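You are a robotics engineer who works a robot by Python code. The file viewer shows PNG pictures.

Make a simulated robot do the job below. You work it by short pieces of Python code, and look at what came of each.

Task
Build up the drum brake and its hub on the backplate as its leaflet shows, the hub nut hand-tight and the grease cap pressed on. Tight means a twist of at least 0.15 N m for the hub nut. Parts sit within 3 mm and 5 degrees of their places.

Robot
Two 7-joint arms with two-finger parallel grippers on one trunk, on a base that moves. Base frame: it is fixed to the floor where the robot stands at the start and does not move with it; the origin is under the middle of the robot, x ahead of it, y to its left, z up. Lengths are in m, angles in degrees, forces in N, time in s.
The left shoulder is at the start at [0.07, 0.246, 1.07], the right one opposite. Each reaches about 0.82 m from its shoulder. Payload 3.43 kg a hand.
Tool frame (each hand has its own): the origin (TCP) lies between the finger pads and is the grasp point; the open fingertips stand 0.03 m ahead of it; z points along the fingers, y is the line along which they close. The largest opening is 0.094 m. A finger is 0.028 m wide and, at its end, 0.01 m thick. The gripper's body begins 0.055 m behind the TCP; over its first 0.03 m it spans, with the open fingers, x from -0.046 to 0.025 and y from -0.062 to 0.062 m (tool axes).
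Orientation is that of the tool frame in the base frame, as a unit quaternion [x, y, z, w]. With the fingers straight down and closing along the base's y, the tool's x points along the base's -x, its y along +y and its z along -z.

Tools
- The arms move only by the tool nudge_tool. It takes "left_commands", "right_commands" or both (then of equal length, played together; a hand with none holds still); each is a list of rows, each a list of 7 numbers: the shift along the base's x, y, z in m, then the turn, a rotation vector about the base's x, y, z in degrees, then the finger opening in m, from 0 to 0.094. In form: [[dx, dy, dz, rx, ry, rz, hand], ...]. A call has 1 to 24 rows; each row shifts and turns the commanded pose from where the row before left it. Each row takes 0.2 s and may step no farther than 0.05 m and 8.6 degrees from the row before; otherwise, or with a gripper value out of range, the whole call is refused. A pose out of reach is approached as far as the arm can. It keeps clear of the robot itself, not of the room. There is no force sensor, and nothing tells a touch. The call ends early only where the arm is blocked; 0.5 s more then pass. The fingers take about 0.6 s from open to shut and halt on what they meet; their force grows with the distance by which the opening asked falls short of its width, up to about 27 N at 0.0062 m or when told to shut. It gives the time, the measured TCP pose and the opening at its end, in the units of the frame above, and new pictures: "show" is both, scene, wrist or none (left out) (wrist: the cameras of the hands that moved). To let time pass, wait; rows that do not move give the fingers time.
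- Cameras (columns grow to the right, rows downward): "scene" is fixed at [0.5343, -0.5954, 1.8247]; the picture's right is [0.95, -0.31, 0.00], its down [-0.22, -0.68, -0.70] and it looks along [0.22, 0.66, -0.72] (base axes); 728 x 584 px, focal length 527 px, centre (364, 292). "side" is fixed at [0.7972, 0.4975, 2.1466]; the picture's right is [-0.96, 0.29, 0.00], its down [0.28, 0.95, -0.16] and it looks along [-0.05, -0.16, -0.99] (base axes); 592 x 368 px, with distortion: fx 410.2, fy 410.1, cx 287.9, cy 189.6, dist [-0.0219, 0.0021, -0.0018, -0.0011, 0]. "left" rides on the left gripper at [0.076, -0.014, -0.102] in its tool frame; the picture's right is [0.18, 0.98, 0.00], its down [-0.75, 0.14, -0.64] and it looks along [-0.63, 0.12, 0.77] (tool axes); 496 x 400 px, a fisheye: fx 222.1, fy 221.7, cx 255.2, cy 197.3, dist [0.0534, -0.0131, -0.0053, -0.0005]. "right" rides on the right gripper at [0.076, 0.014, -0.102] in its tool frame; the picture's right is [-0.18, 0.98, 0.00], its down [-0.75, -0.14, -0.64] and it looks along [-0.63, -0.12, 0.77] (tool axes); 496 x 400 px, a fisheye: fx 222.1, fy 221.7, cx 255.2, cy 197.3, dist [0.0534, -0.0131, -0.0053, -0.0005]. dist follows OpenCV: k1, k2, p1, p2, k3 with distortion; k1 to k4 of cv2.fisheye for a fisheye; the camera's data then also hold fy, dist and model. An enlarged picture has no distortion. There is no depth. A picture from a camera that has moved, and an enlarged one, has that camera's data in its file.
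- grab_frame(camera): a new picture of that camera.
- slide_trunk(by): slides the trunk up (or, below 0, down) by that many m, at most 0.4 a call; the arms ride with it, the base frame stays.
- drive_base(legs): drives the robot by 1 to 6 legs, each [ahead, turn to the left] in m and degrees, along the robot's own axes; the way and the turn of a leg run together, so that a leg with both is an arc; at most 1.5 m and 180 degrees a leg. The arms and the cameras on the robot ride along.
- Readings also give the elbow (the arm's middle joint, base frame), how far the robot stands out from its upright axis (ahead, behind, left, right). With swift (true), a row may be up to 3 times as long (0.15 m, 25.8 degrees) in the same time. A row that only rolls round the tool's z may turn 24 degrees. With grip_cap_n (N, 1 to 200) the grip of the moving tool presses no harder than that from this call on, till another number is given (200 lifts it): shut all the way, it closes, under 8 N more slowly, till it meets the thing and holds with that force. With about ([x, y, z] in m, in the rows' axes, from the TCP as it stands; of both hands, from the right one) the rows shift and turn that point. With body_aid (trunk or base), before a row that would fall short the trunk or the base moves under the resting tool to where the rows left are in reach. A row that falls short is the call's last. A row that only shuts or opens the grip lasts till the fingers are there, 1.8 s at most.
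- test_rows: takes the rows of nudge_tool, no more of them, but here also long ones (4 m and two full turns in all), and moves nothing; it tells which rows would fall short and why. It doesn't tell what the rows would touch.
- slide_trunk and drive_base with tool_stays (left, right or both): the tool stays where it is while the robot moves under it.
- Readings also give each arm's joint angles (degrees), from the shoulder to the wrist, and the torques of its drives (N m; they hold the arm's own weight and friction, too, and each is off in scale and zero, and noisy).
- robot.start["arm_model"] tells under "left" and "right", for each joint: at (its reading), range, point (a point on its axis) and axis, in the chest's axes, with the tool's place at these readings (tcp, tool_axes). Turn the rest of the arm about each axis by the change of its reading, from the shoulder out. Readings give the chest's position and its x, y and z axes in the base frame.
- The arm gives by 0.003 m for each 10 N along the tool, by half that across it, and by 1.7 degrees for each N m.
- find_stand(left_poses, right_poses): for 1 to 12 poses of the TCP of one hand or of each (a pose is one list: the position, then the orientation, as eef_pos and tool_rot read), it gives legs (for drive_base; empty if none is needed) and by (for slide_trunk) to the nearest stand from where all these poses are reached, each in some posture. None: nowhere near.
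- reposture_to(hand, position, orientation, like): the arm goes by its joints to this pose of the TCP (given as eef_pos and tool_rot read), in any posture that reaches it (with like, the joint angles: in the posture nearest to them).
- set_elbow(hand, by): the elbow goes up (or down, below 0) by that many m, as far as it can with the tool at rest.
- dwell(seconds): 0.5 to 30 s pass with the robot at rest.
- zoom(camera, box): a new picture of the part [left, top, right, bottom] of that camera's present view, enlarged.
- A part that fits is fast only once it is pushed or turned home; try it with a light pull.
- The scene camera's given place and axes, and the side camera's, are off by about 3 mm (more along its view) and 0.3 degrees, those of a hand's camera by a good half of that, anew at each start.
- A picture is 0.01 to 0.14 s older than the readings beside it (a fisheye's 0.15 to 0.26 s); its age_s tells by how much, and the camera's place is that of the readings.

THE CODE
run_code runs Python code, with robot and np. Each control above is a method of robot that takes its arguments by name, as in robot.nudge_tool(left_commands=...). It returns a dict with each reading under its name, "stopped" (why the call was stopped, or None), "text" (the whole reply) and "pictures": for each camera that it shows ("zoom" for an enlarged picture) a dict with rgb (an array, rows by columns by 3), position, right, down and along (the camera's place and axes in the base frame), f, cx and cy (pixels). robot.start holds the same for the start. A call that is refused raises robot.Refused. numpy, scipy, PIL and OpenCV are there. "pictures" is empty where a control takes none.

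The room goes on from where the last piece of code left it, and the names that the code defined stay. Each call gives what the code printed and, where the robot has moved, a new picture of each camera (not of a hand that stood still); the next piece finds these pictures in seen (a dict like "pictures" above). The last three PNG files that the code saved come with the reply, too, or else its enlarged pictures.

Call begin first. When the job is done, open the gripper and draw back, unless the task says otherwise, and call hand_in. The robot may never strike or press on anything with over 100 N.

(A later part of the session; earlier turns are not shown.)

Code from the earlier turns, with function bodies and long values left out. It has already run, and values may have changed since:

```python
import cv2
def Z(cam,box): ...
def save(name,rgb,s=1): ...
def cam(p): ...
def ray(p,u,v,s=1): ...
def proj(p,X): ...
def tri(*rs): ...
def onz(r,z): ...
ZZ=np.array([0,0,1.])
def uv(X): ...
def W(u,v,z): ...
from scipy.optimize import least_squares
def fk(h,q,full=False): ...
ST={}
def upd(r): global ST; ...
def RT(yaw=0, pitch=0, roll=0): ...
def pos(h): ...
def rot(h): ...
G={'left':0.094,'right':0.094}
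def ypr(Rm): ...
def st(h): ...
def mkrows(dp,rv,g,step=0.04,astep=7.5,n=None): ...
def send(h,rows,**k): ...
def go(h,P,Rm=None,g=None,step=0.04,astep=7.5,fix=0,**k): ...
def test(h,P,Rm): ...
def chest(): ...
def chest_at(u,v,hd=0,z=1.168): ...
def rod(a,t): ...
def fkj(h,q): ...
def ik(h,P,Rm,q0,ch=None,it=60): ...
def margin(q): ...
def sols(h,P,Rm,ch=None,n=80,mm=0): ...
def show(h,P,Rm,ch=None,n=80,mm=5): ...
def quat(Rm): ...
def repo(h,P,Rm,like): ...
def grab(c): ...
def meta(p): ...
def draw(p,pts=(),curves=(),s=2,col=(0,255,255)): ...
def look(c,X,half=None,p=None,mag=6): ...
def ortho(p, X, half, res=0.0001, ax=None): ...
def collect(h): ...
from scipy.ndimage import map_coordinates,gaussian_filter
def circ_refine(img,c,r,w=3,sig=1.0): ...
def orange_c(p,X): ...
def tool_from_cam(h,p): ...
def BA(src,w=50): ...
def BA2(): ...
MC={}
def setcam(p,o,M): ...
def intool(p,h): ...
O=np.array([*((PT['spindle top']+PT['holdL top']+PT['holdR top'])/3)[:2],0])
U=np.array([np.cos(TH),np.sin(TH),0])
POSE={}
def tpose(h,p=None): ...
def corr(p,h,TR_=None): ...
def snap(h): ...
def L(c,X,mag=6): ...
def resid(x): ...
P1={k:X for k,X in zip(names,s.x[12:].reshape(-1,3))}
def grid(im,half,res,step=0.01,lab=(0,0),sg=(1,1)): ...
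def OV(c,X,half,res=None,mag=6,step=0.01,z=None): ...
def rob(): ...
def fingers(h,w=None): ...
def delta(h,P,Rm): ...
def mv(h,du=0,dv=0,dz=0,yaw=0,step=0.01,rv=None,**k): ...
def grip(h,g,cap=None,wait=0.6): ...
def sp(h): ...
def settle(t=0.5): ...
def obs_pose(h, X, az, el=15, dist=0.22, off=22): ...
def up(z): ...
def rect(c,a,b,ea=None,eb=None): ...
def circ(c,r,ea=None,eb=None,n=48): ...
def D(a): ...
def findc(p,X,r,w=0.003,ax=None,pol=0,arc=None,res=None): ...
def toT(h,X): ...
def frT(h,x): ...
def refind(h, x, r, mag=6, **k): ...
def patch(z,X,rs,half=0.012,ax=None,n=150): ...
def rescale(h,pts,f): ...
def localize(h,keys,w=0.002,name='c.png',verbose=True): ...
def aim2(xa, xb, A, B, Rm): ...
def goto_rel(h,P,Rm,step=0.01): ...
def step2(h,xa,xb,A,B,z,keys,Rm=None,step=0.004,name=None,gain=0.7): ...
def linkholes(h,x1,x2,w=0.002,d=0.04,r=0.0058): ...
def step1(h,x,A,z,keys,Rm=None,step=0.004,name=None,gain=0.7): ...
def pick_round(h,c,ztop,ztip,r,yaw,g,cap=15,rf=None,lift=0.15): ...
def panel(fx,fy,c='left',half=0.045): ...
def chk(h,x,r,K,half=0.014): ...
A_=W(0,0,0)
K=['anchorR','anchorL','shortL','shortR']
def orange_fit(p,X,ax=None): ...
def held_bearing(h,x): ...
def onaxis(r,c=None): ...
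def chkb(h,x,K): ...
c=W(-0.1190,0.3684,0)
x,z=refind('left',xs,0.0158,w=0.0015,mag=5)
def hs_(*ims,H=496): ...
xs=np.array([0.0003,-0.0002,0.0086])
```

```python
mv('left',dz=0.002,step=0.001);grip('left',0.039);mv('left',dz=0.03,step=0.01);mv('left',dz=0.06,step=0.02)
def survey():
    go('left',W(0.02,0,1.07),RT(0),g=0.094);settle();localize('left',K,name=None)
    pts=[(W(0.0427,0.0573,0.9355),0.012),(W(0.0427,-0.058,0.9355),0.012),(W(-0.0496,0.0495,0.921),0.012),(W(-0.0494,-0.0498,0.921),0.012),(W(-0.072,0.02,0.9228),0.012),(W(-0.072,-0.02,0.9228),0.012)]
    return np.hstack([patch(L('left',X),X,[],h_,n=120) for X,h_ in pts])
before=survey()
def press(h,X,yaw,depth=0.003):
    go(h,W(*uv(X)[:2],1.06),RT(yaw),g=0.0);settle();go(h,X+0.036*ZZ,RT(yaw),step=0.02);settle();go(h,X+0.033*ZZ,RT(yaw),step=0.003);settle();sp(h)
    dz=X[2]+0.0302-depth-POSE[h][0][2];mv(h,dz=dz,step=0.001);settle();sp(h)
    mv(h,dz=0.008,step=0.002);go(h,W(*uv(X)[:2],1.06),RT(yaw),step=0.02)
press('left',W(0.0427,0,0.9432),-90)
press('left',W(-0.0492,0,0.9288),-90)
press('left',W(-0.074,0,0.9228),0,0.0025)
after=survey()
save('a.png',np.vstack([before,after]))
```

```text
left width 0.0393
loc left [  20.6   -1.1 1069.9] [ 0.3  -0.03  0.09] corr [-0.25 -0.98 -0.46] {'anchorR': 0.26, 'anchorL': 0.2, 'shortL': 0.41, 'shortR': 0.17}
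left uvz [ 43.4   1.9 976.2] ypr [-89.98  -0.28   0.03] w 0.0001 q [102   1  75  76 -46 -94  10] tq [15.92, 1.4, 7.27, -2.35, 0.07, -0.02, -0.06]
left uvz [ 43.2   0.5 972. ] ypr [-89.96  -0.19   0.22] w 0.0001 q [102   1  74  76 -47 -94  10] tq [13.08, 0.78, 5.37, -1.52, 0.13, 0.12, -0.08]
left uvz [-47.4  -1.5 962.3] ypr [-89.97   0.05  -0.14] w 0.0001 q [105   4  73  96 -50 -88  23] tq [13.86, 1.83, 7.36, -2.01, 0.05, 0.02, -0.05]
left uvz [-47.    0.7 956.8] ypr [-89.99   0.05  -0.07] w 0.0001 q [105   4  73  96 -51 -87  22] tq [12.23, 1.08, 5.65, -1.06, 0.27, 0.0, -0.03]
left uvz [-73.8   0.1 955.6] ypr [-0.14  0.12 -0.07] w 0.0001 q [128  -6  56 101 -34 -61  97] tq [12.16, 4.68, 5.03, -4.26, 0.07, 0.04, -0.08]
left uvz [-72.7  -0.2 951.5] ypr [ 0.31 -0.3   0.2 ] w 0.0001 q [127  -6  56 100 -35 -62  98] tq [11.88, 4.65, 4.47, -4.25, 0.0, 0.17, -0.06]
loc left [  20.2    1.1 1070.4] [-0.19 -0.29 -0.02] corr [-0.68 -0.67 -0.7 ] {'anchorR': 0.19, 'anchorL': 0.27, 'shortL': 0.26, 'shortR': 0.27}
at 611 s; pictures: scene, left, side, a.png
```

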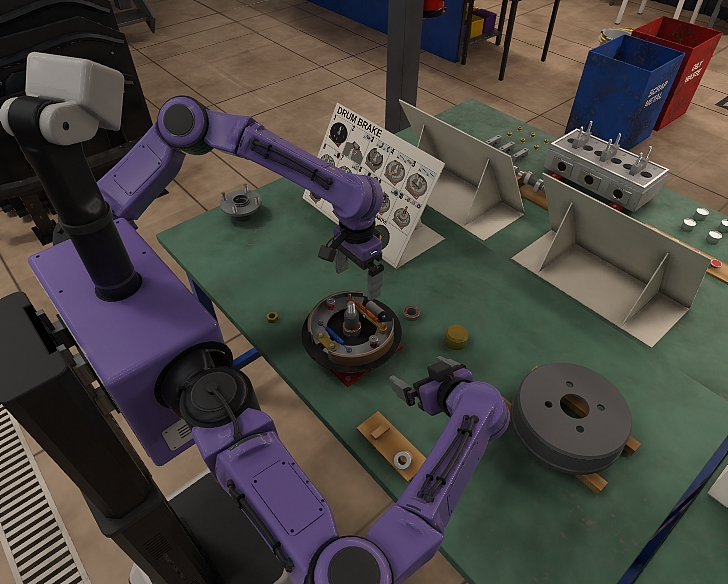

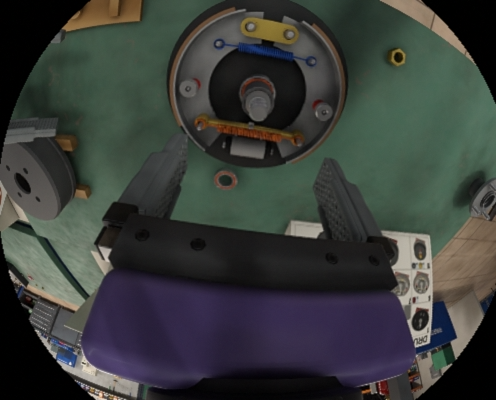

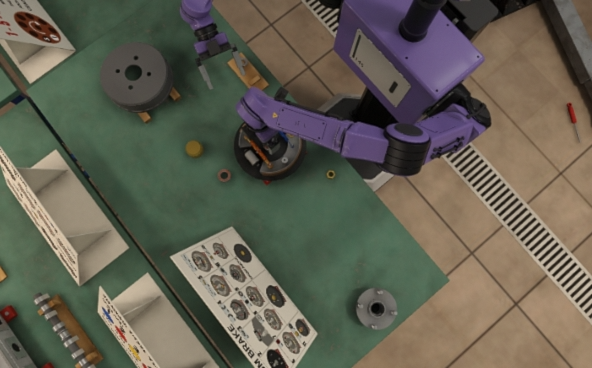

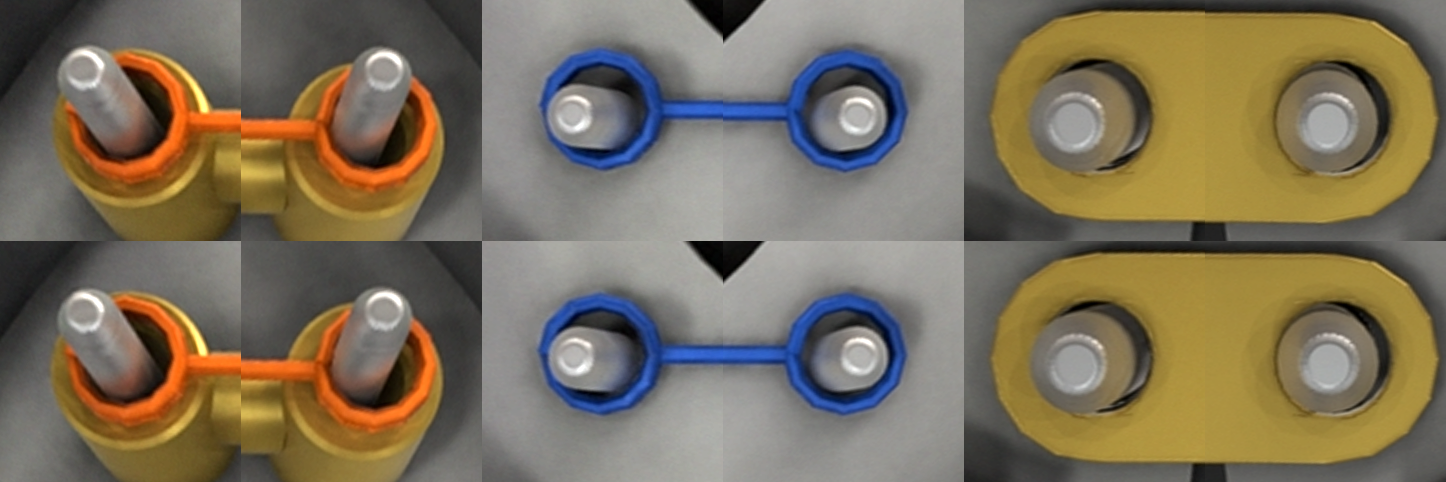

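```python
press('left',W(-0.074,0,0.9220),0,0.0038)
after2=survey()
save('a.png',np.vstack([after,after2]))
c=W(0.0684,0.5852,0)
go('left',W(0.03,0.45,1.06),RT(0),g=0.094);go('left',c+1.0*ZZ+0.05*U,RT(0));settle();sp('left')
HZ=[L('left',c+0.9124*ZZ,2.6)]
save('b.png',OV('left',c+0.9124*ZZ,0.07,res=0.00014,z=HZ[0]))
```

```text
left uvz [-73.7   0.1 955.7] ypr [ 0.08 -0.51  0.06] w 0.0 q [127  -6  56 101 -34 -62  98] tq [12.44, 4.4, 5.02, -4.3, 0.1, -0.01, -0.07]
left uvz [-75.    0.  951.1] ypr [ 0.13 -0.26  0.06] w 0.0 q [127  -6  56 101 -34 -61  98] tq [10.26, 3.22, 3.31, -3.11, 0.09, 0.26, -0.06]
loc left [  21.    -1.9 1069. ] [ 0.2   0.31 -0.25] corr [-0.82  0.61 -0.21] {'anchorR': 0.21, 'anchorL': 0.22, 'shortL': 0.26, 'shortR': 0.2}
left uvz [ 118.6  586.  1000.1] ypr [ 0.13 -0.24  0.39] w 0.0939 q [122  55  40  65 -36 -93  27] tq [15.02, -5.45, 6.13, -3.49, -0.03, 0.05, -0.02]
at 627 s; pictures: scene, left, side, a.png, b.png
```

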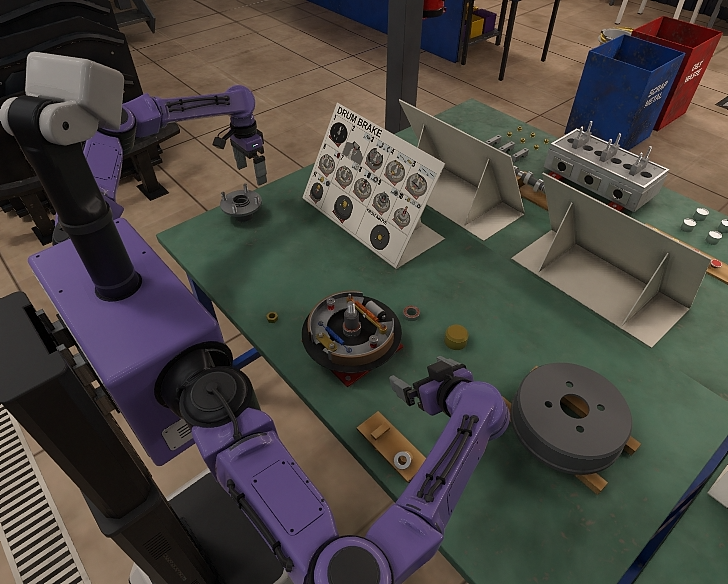

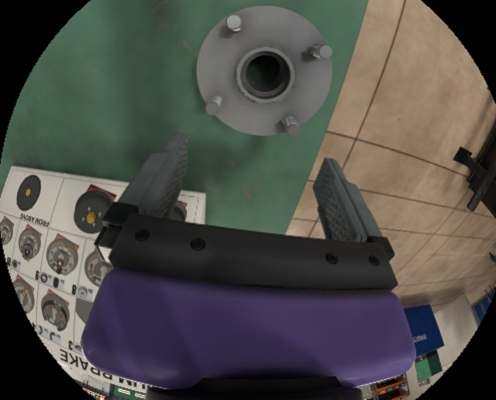

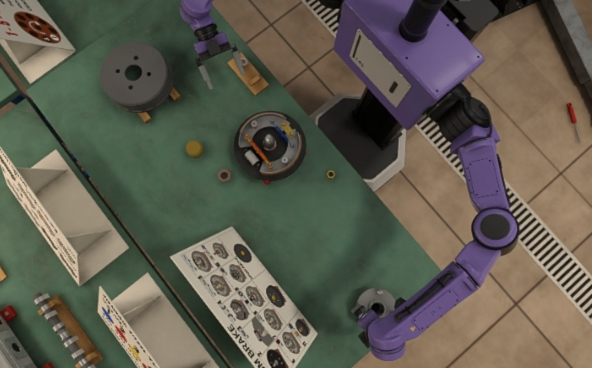

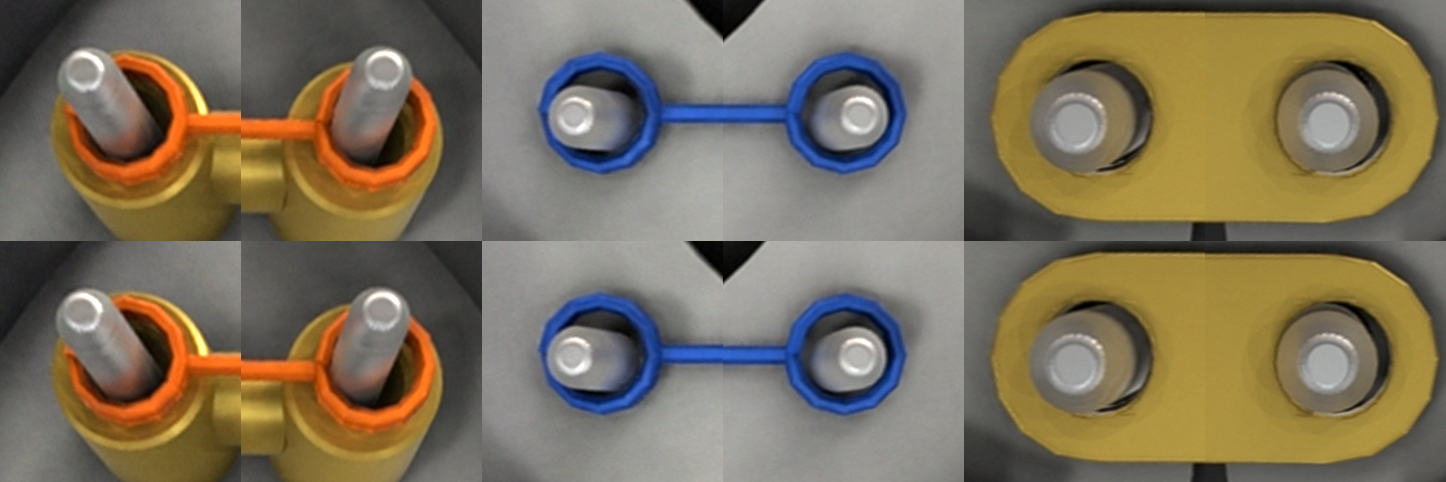

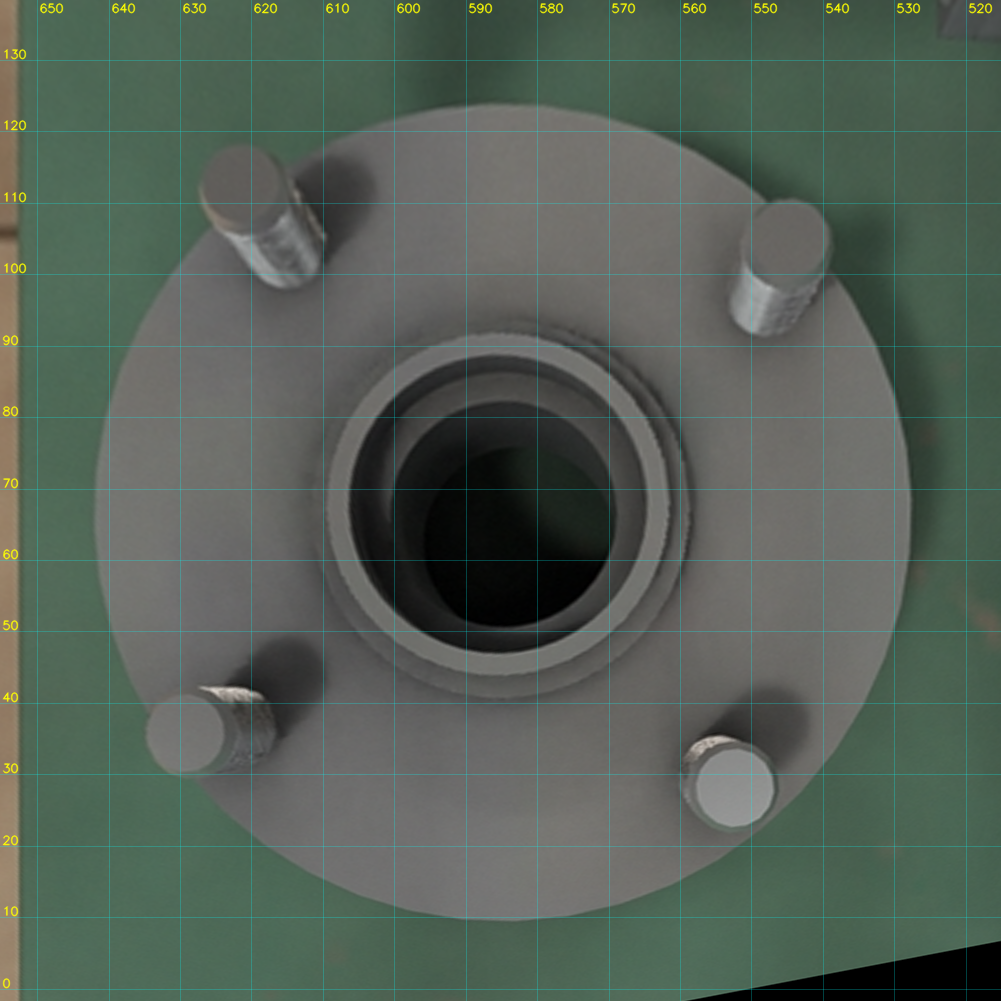

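```python
c=W(0.068,0.5853,0)
Po,Ro=obs_pose('left',c+0.90*ZZ,40,12,0.27,15);print(uv(Po),ypr(Ro),uv(Po+Ro@MC['left'][0]));test('left',Po,Ro)
Po,Ro=obs_pose('left',c+0.90*ZZ,85,12,0.27,15);print(uv(Po),ypr(Ro),uv(Po+Ro@MC['left'][0]));test('left',Po,Ro)
def sideview(z,c,half,res=None,step=0.01):
    res=res or half/450;o=cam(z)[0];d=np.array(c)-o;d[2]=0;d/=np.linalg.norm(d);ex=np.cross(d,ZZ)
    return grid(ortho(z,c,half,res,(ex,-ZZ)),half,res,step,lab=(0,c[2]),sg=(1,-1))
save('a.png',sideview(L('scene',c+0.89*ZZ),c+0.89*ZZ,0.07))
```

```text
[-0.0431  0.5111  0.9555] [40. 53.  0.] [-0.1343  0.4155  0.9561]
every row is in reach
[0.042  0.4543 0.9555] [85. 53.  0.] [0.045  0.3222 0.9561]
every row is in reach
at 627 s; pictures: scene, side, a.png
```

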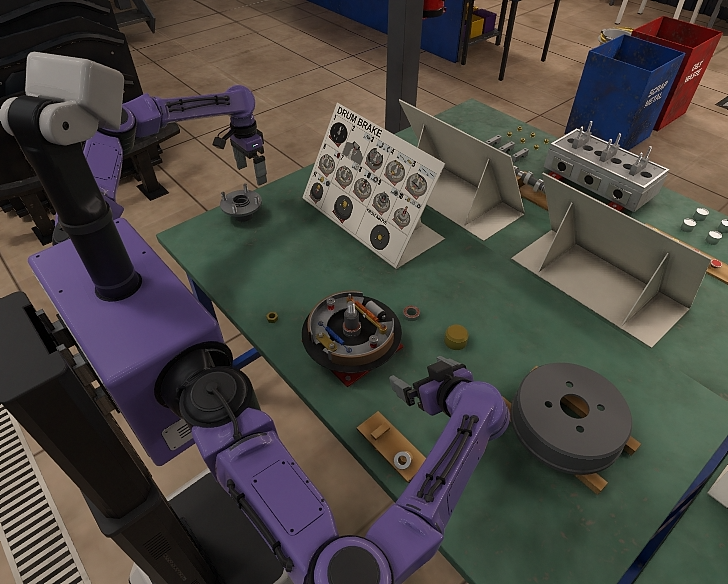

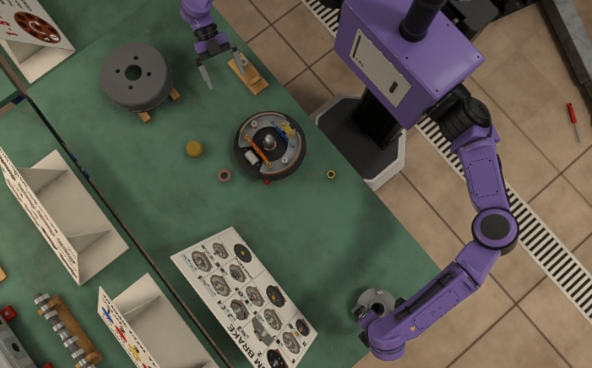

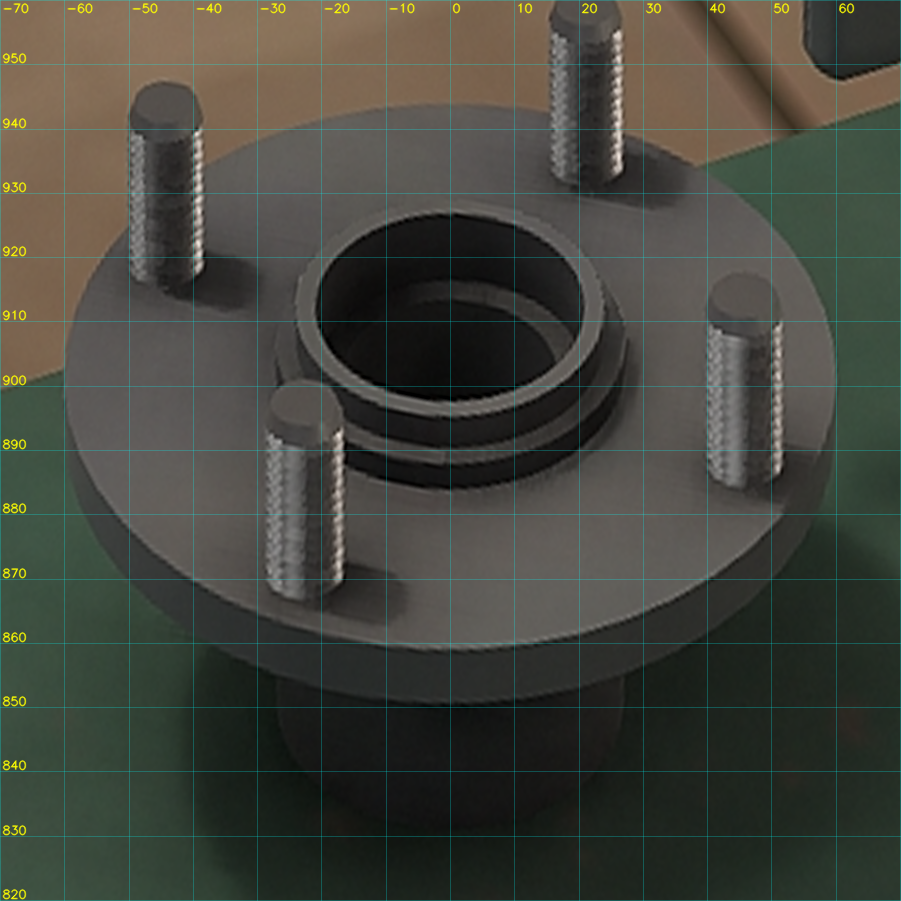

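```python
X=findc(HZ[0],c+0.9126*ZZ,0.0238,0.002);print(uv(X))
sts=[]
for k in('stud1','stud2','stud3','stud4'):
    Y=findc(HZ[0],P1[k]*[1,1,0]+0.928*ZZ,0.0054,0.002);sts.append(Y);d=uv(Y)-uv(X);print(uv(Y),np.hypot(*d[:2]),np.degrees(np.arctan2(d[1],d[0]))%90)
c=X*[1,1,0]
go('left',c+0.98*ZZ,RT(-6),g=0.064);settle();go('left',c+0.945*ZZ,RT(-6),step=0.01);settle();go('left',c+0.9375*ZZ,RT(-6),step=0.003);settle();sp('left')
z=L('left',c+0.9126*ZZ,4);X=findc(z,c+0.9126*ZZ,0.0238,0.002);print(toT('left',X)*1000)
save('a.png',hs_(z['rgb'],patch(z,X,[0.0208,0.0238],0.03,n=248)),1.4)
```

```text
[0.0679 0.5855 0.9126]
[0.1056 0.6167 0.928 ] 0.048901441432765265 39.52324150393622
[0.0358 0.6244 0.928 ] 0.05038840816714664 39.60052780421711
[0.0298 0.5539 0.928 ] 0.04952363816511079 39.71267379634119
[0.0997 0.5473 0.928 ] 0.04976276598432138 39.73427776233554
left uvz [ 69.7 586.2 936.6] ypr [-5.93 -0.48  0.09] w 0.0639 q [123  66  37  80 -48 -85  23] tq [12.91, -6.0, 6.9, -2.43, 0.04, -0.02, -0.02]
[ 2.2491 -0.1926 23.9885]
at 632 s; pictures: scene, left, side, a.png
```

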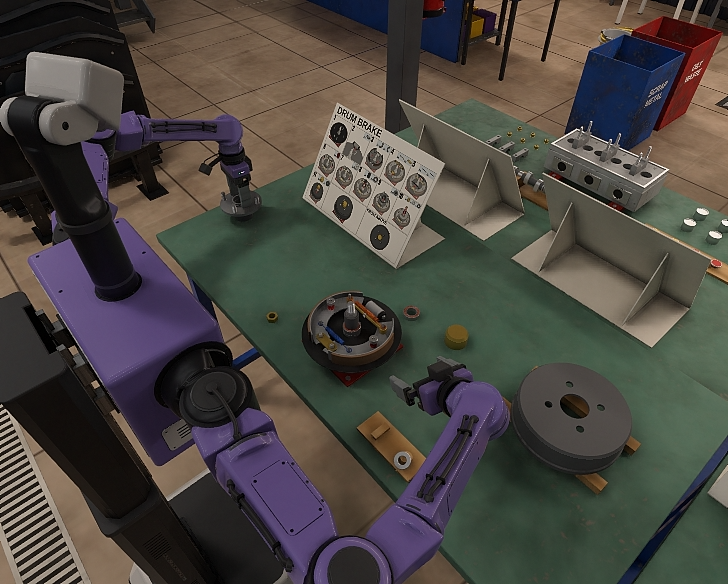

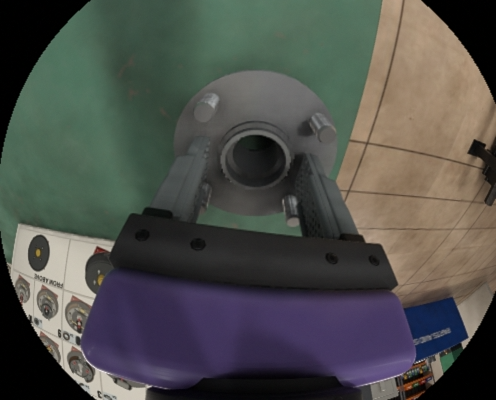

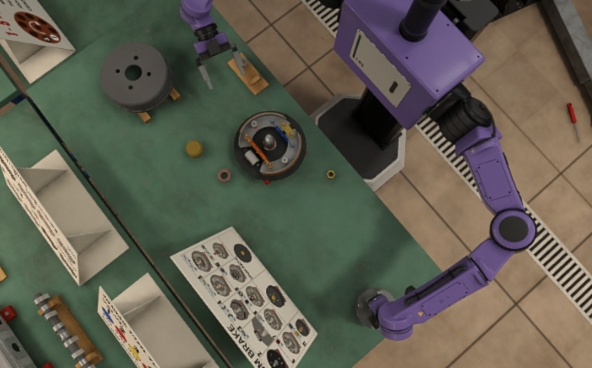

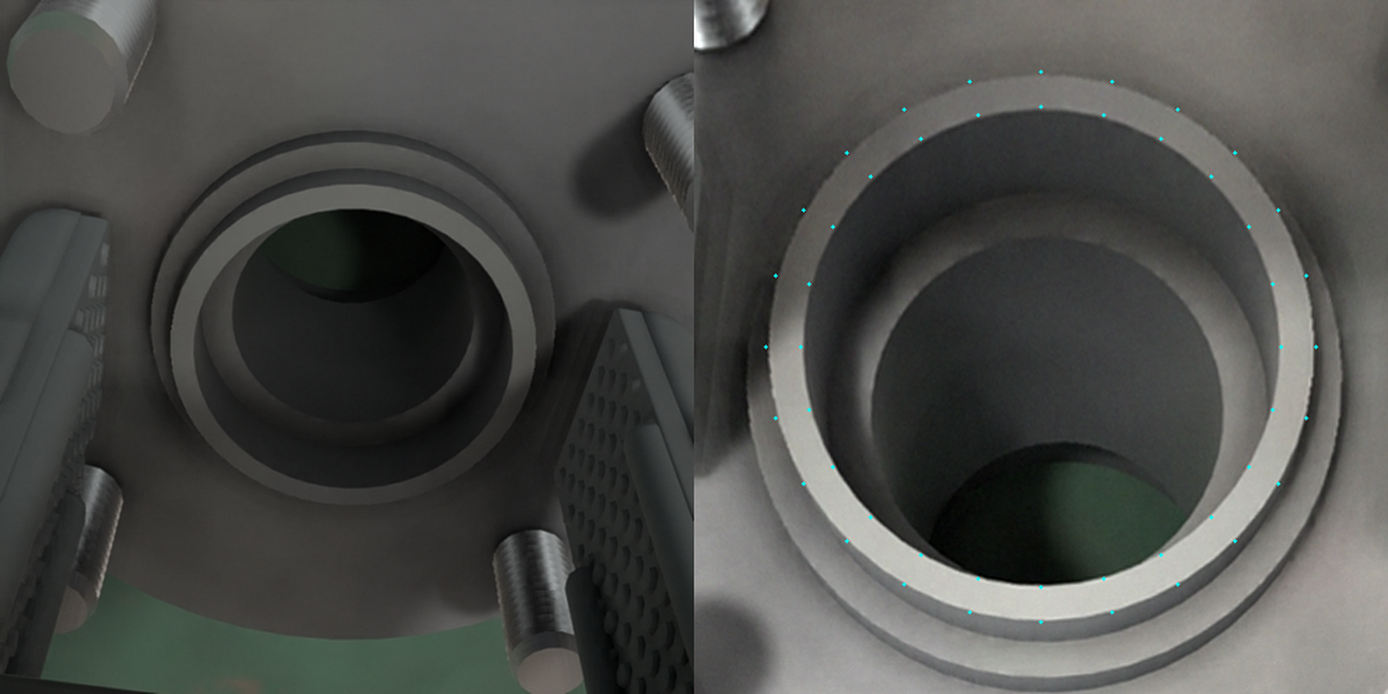

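```python
T,Rt=POSE['left'];goto_rel('left',T+Rt@np.array([0.002,-0.0001,-0.0025]),RT(-5.4),0.003);settle();sp('left')
grip('left',0.0515)
def ring(h,x,r,mag=4,w=0.002):
    # centre and radius of a held/near circle in the plane square to the tool
    T,Rt=POSE[h];X=frT(h,x);z=L(h,X,mag);ax=(-Rt[:,1],Rt[:,0]);Y=findc(z,X,r,w,ax=ax)
    res=0.0001;half=r+0.003;im=cv2.GaussianBlur(ortho(z,Y,half,res,ax).astype(np.float32).mean(2),(0,0),1.2);n=(im.shape[0]-1)/2
    pts=[];rs=np.arange(r-0.0011,r+0.0011,res/2)/res
    for a in np.linspace(0,2*np.pi,120,endpoint=False):
        g=np.abs(np.gradient(map_coordinates(im,[n+rs*np.sin(a),n+rs*np.cos(a)],order=1)));i=g.argmax()
        if 1<i<len(rs)-2: pts.append((rs[i]*np.cos(a),rs[i]*np.sin(a),g[i]))
    pts=np.array(pts);pts=pts[pts[:,2]>np.percentile(pts[:,2],20)]
    f=least_squares(lambda c:np.hypot(pts[:,0]-c[0],pts[:,1]-c[1])-c[2],[0,0,r/res],loss='cauchy',f_scale=0.7).x*res
    return toT(h,Y+f[0]*ax[0]+f[1]*ax[1]),f[2],z
xh=np.array([0.0002,0,0.0265])
for i in range(4):
    x,r,z=ring('left',xh,0.0208);x=rescale('left',[x],0.0208/r)[0];print(x*1000,r*1000,ST['left_joint torques']);xh=x
    if i<3: mv('left',dz=-0.0015,step=0.001);settle();snap('left');xh=x-[0,0,0.001]
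save('a.png',hs_(z['rgb'],patch(z,frT('left',x),[0.0208,0.0238],0.03,n=248)),1.4)
```

```text
left uvz [ 67.5 586.6 940.1] ypr [-5.47 -0.03 -0.24] w 0.0639 q [124  67  37  80 -48 -86  24] tq [12.0, -6.96, 6.83, -2.3, 0.08, -0.01, -0.07]
left width 0.0518
[ 0.1863  0.0151 27.9963] 20.566372669931386 [12.07, -6.58, 7.0, -2.52, 0.06, 0.02, -0.07]
[ 0.2389 -0.0362 26.8635] 20.82090436397644 [12.54, -6.65, 7.03, -2.4, 0.05, 0.01, -0.04]
[-0.2117 -0.5045 25.3667] 20.87912955226486 [12.46, -6.79, 6.96, -2.48, 0.07, 0.02, -0.03]
[-0.0931 -0.4235 24.0265] 20.85475393487566 [11.38, -5.98, 6.14, -2.06, 0.16, -0.02, -0.07]
at 638 s; pictures: scene, left, side, a.png
```

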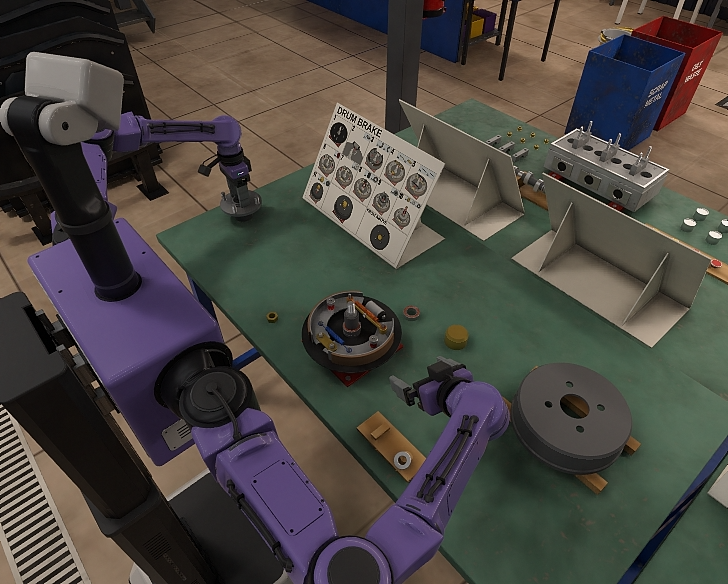

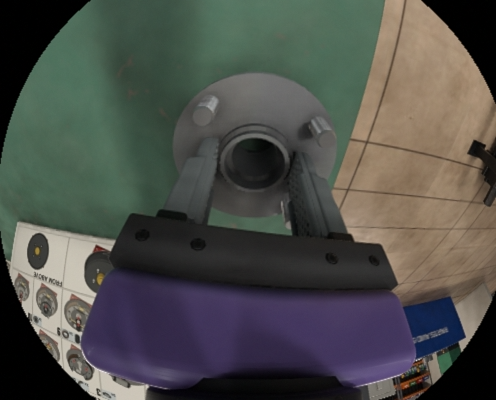

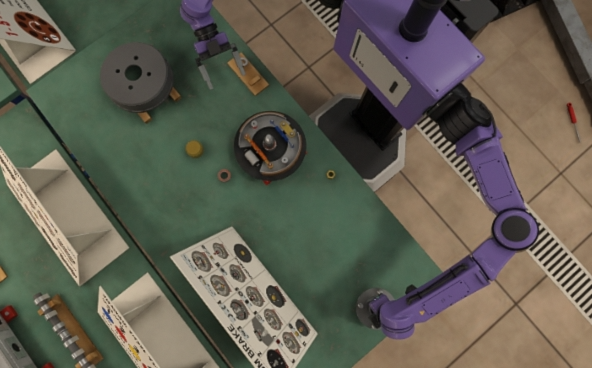

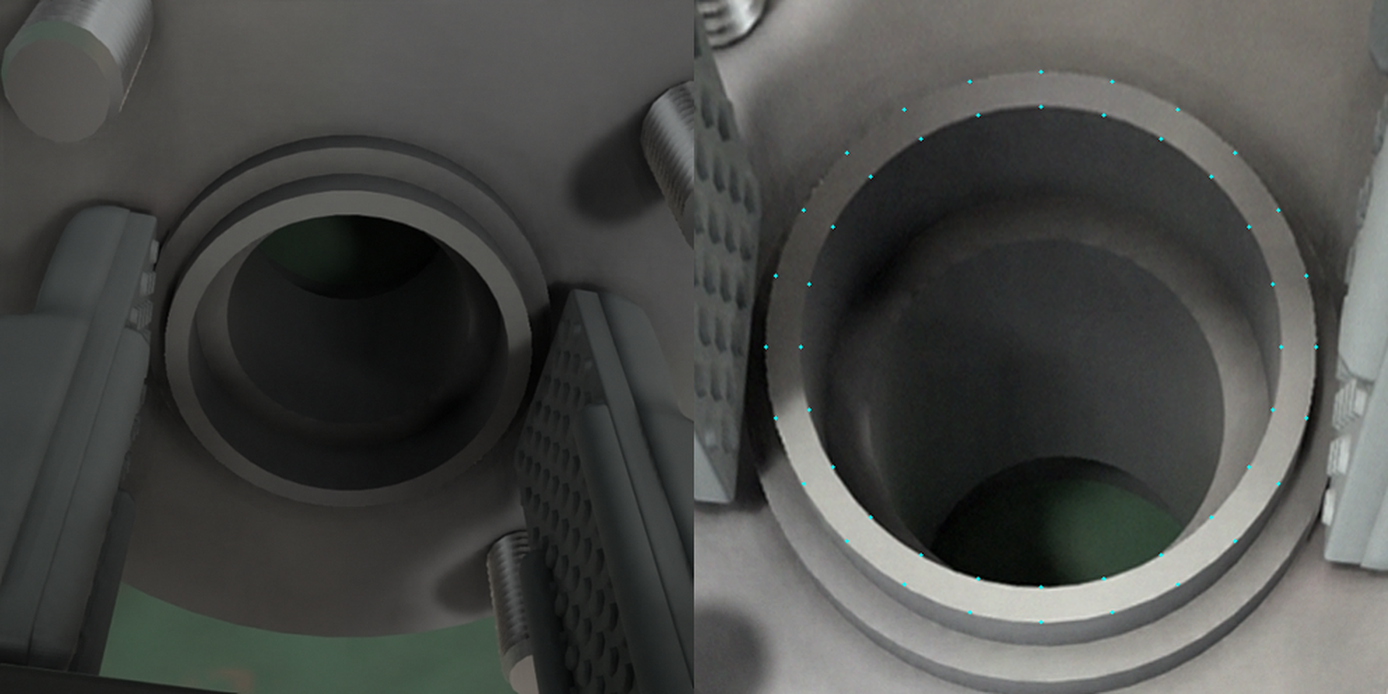

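```python
mv('left',dz=0.0005);grip('left',0.0,cap=200);snap('left')
def hubchk():
    x,r,z=ring('left',xh,0.0208);x=rescale('left',[x],0.0208/r)[0]
    T,Rt=POSE['left'];ax=(-Rt[:,1],Rt[:,0]);s=[]
    for sg in(1,-1):
        y=x+np.array([0.03536,sg*0.03536,-0.0155]);y2,_=refind('left',y,0.0054,w=0.003);s.append(y2)
    print('ring',x*1000,'studs',s[0]*1000,s[1]*1000,np.linalg.norm(s[0]-s[1])*1000,'w',ST['left_grip_width'],ST['left_joint torques']);return x,s,z
xh,s0,z=hubchk()
mv('left',dz=0.015,step=0.003);settle(1.5);sp('left');xh,s1,z=hubchk()
save('a.png',L('scene',frT('left',xh))['rgb'])
```

```text
left width 0.0479
ring [ 0.0055 -0.3622 23.9465] studs [35.6455 34.4378  8.4465] [ 36.2055 -35.2622   8.4465] 69.70224960501629 w 0.0479 [12.62, -6.85, 6.31, -2.29, -0.21, 0.09, 0.08]
left uvz [ 67.5 586.6 950.4] ypr [-5.37  0.21 -0.01] w 0.0479 q [126  68  37  82 -48 -88  25] tq [17.43, -8.53, 10.51, -3.36, 0.01, 0.0, -0.04]
ring [ 0.0493 -0.3952 23.9436] studs [35.7293 34.4248  8.4436] [ 36.2493 -35.2152   8.4436] 69.64194138592056 w 0.0479 [17.43, -8.53, 10.51, -3.36, 0.01, 0.0, -0.04]
at 643 s; pictures: scene, left, side, a.png
```

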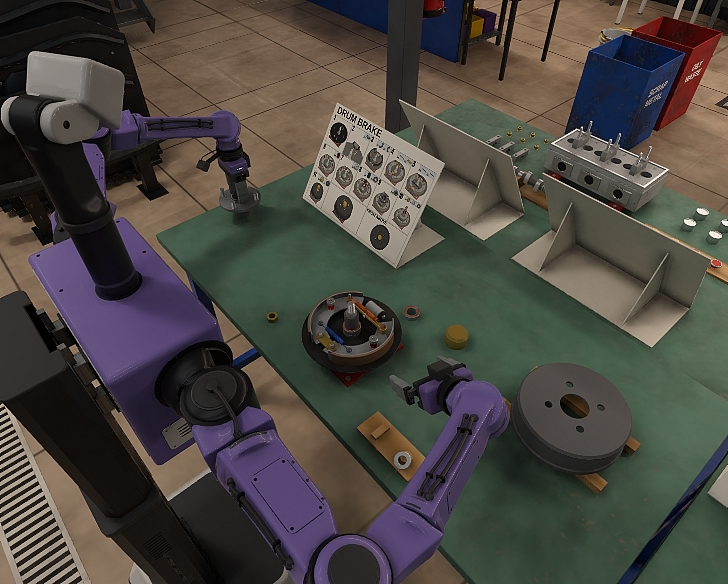

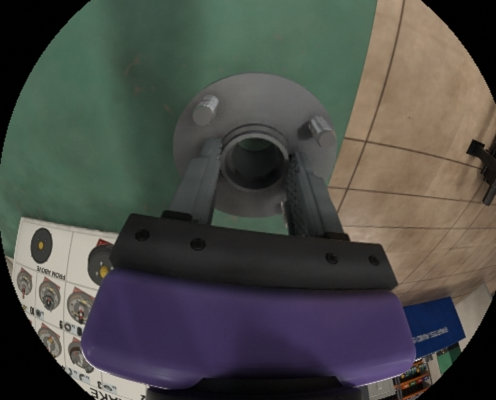

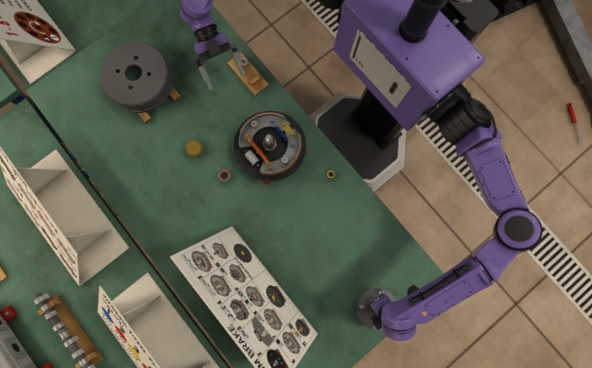

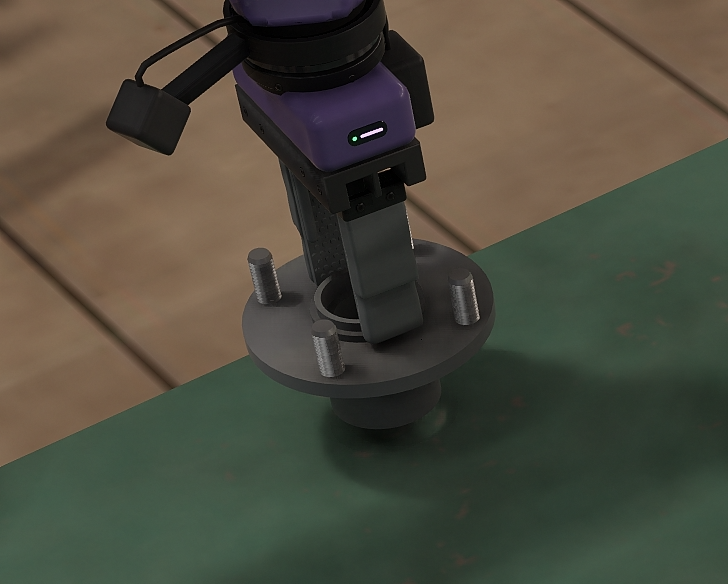

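```python
def smooth_rows(dp,rv,g,n):
    s=(1-np.cos(np.linspace(0,np.pi,n+1)))/2
    return [[*map(float,np.array(dp)*d),*map(float,np.array(rv)*d),float(g)] for d in np.diff(s)]
def gos(h,P,Rm,n=16):
    dp,rv=delta(h,P,Rm);ok=send(h,smooth_rows(dp,rv,G[h],n));settle();return ok
gos('left',W(0.04,0.50,1.105),RT(-3),16)
gos('left',W(0,0,1.105),RT(0),24)
gos('left',W(0,0,1.090),RT(0),6)
sp('left');xh,s1,z=hubchk()
localize('left',K);print(uv(frT('left',xh))*1000,uv(frT('left',xh+[0,0,0.062]))*1000)
Po,Ro=obs_pose('right',W(0.0,0.0,0.975),88,8,0.33,15);print(uv(Po),ypr(Ro));go('right',Po,Ro);settle();snap('right')
z=L('right',W(0,0,1.01),4)
save('a.png',draw(z,curves=[circ(frT('left',xh+[0,0,0.062]),0.027),circ(frT('left',xh+[0,0,0.018]),0.060),circ(W(0,0,0.9946),0.006)])[::-1,::-1])
```

```text
left uvz [  -0.7    0.8 1089.3] ypr [-0.17 -0.08 -0.09] w 0.0479 q [134  -2  60  84 -15 -86  90] tq [17.45, 7.96, 7.09, -8.52, 0.09, 0.02, -0.06]
ring [ 0.4269 -0.4603 23.24  ] studs [36.2269 33.6397  7.74  ] [ 36.7869 -34.6003   7.74  ] 68.24229773388352 w 0.0479 [17.45, 7.96, 7.09, -8.52, 0.09, 0.02, -0.06]
loc left [  -1.4   -0.  1089.4] [-0.15 -0.1  -0.11] corr [-0.31 -1.1   0.12] {'anchorR': 0.2, 'anchorL': 0.11, 'shortL': 0.06, 'shortR': 0.21}
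[  -1.8381   -0.5523 1066.1354] [  -1.9448   -0.6698 1004.1356]
[ 0.0069 -0.1978  1.03  ] [88. 57. -0.]
at 657 s; pictures: scene, right, left, side, c.png, a.png
```

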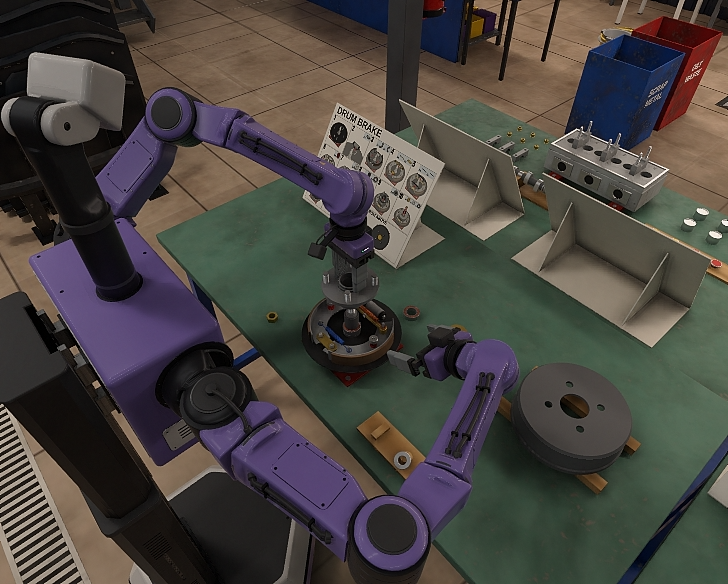

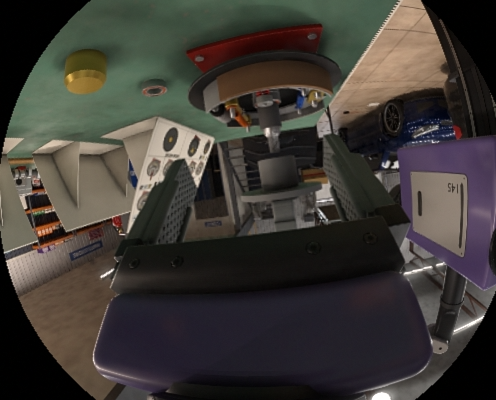

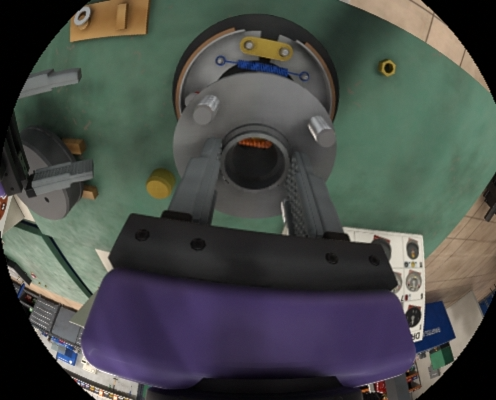

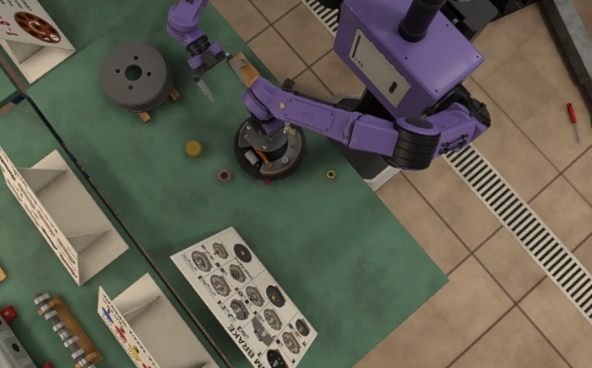

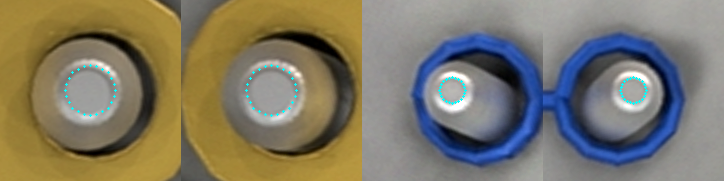

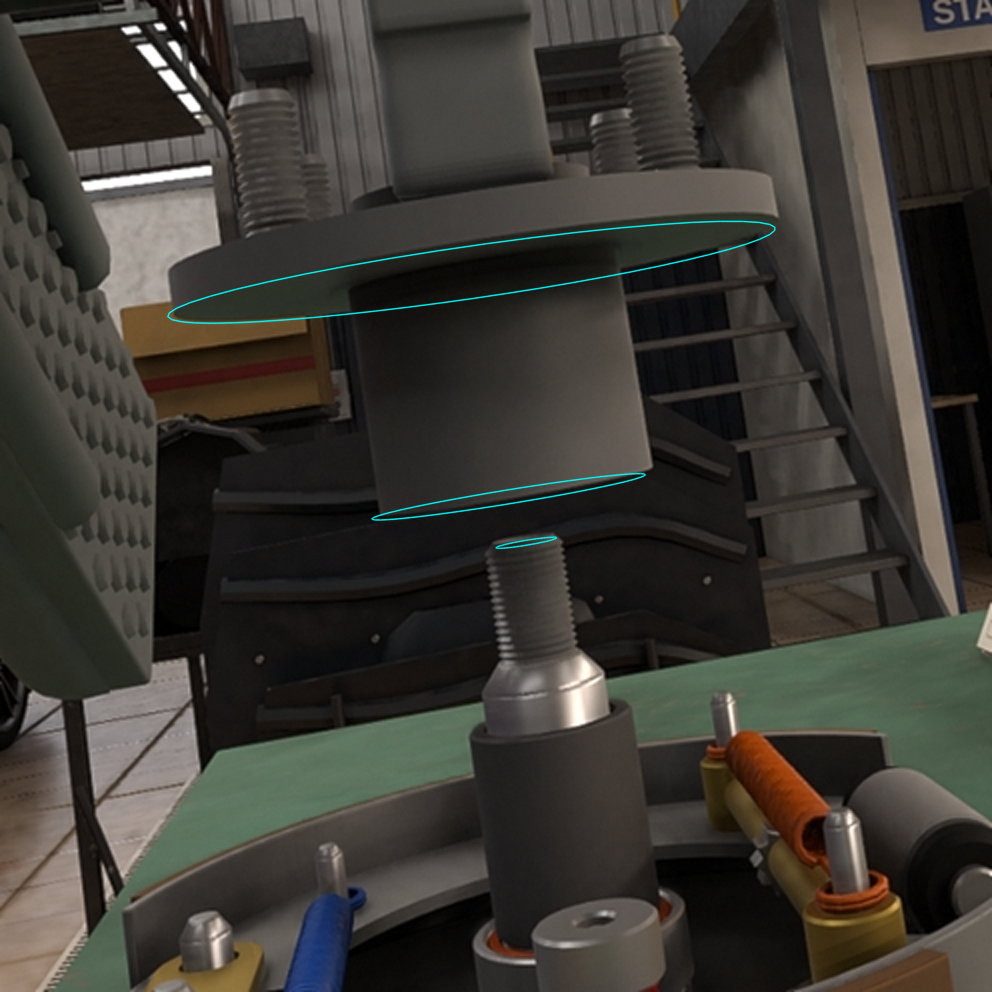

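```python
xh=np.array([0.00005,-0.0004,0.02395]);xlow=xh+[0,0,0.055]
step1('left',xlow,A_,0.970,K,Rm=RT(0),gain=0.8,step=0.004)
def edges(z,zs,r,w=0.002):
    # left/right silhouette offsets (mm) of an upright cylinder near the spindle axis, as seen by z
    o=cam(z)[0];d=O-o;d[2]=0;dist=np.linalg.norm(d);d/=dist;ex=np.cross(d,ZZ);out=[]
    im=cv2.GaussianBlur(z['rgb'].astype(np.float32),(0,0),0.7)
    for zz in zs:
        e=[]
        for sg in(-1,1):
            t=sg*r+np.arange(-w,w,0.00005);g=0
            for dz in np.linspace(-0.0015,0.0015,7):
                q=proj(z,O+(zz+dz)*ZZ+t[:,None]*ex).astype(np.float32);v=cv2.remap(im,q[None,:,0],q[None,:,1],cv2.INTER_CUBIC)[0];g=g+np.linalg.norm(np.gradient(gaussian_filter(v,(2,0)),axis=0),axis=1)
            e.append(t[g.argmax()])
        out.append((zz,round((e[0]+e[1])*500,2),round((e[1]-e[0])*500,2)))
    return out
snap('right');z=L('right',W(0,0,0.972),5)
print(edges(z,[0.968,0.975,0.985,0.995],0.0272));print(edges(z,[0.952,0.947],0.0158))
save('a.png',sideview(z,W(0,0,0.972),0.055))
```

```text
loc left [   0.2    0.8 1048.2] [-0.15 -0.09 -0.12] corr [-0.77  0.2  -0.66] {'anchorR': 0.26, 'anchorL': 0.47, 'shortL': 0.18, 'shortR': 0.04}
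   err [ 0.05  0.28 -0.72] tq [17.82, 7.69, 7.44, -8.06, 0.07, 0.02, -0.04]
[(0.968, np.float64(1.15), np.float64(27.1)), (0.975, np.float64(1.07), np.float64(27.12)), (0.985, np.float64(0.92), np.float64(27.12)), (0.995, np.float64(0.77), np.float64(27.17))]
[(0.952, np.float64(0.05), np.float64(15.95)), (0.947, np.float64(0.17), np.float64(15.93))]
at 660 s; pictures: scene, left, side, a.png
```

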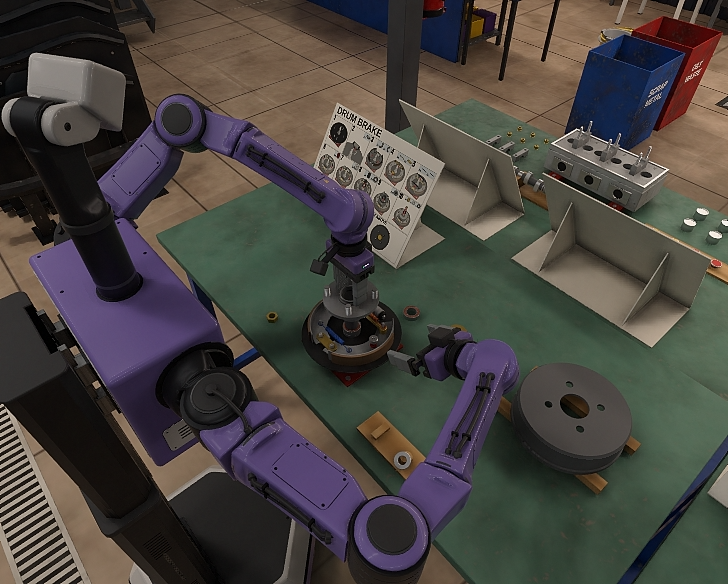

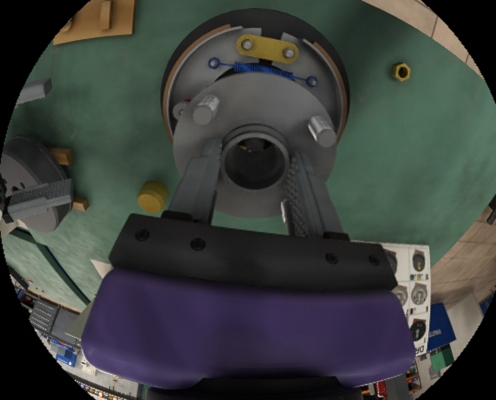

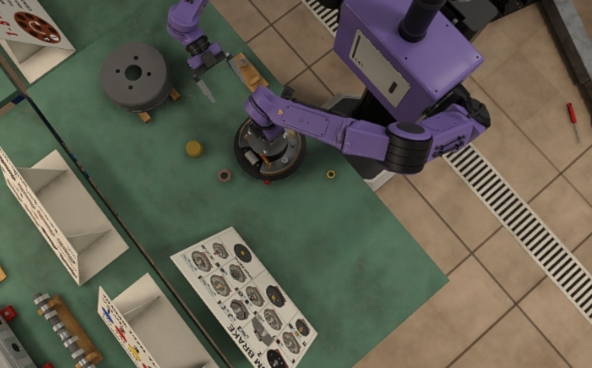

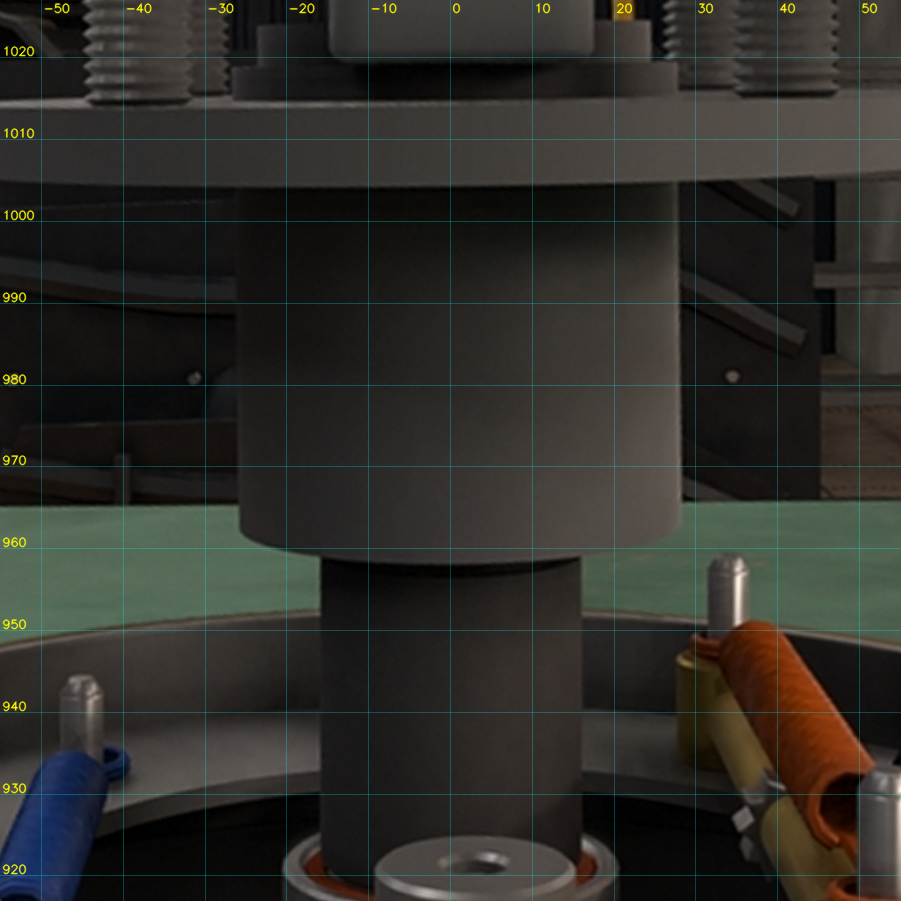

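```python
xlow=xh+[-0.00095,0,0.062]
RH=RT(0,-0.8)
def hstep(zb,gain=0.7,Rm=None,step=0.003,du=0):
    step1('left',xlow,A_+du*U,zb,K,Rm=Rm,gain=gain,step=step)
    snap('right');z=L('right',W(0,0,zb+0.01),5);zz=uv(frT('left',xlow))[2]
    print('   barrel',edges(z,[round(zz+d,4) for d in(0.008,0.02,0.033) if zz+d>0.93],0.0272),'spacer',edges(z,[0.935],0.0158) if zz>0.943 else '');return z
z=hstep(0.957,gain=1,Rm=RH)
z=hstep(0.951)
save('a.png',sideview(z,W(0,0,0.965),0.055))
```

```text
loc left [   0.3    0.5 1042.4] [-0.13 -0.53  0.18] corr [-0.37 -0.05 -0.44] {'anchorR': 0.26, 'anchorL': 0.44, 'shortL': 0.15, 'shortR': 0.06}
   err [ 0.38  0.37 -0.57] tq [18.25, 6.76, 7.63, -8.25, 0.16, -0.06, -0.04]
   barrel [(np.float64(0.9644), np.float64(0.77), np.float64(27.08)), (np.float64(0.9764), np.float64(0.62), np.float64(27.12)), (np.float64(0.9894), np.float64(0.62), np.float64(27.12))] spacer [(0.935, np.float64(0.2), np.float64(15.95))]
loc left [  -0.9    0.4 1037.3] [-0.19 -0.46  0.19] corr [-0.05 -0.13  0.36] {'anchorR': 0.23, 'anchorL': 0.43, 'shortL': 0.16, 'shortR': 0.19}
   err [-0.64  0.33  0.37] tq [17.75, 7.47, 7.35, -8.18, 0.1, 0.03, 0.01]
   barrel [(np.float64(0.9594), np.float64(-0.38), np.float64(27.12)), (np.float64(0.9714), np.float64(-0.53), np.float64(27.17)), (np.float64(0.9844), np.float64(-0.55), np.float64(27.15))] spacer [(0.935, np.float64(0.07), np.float64(15.98))]
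at 663 s; pictures: scene, left, side, a.png
```

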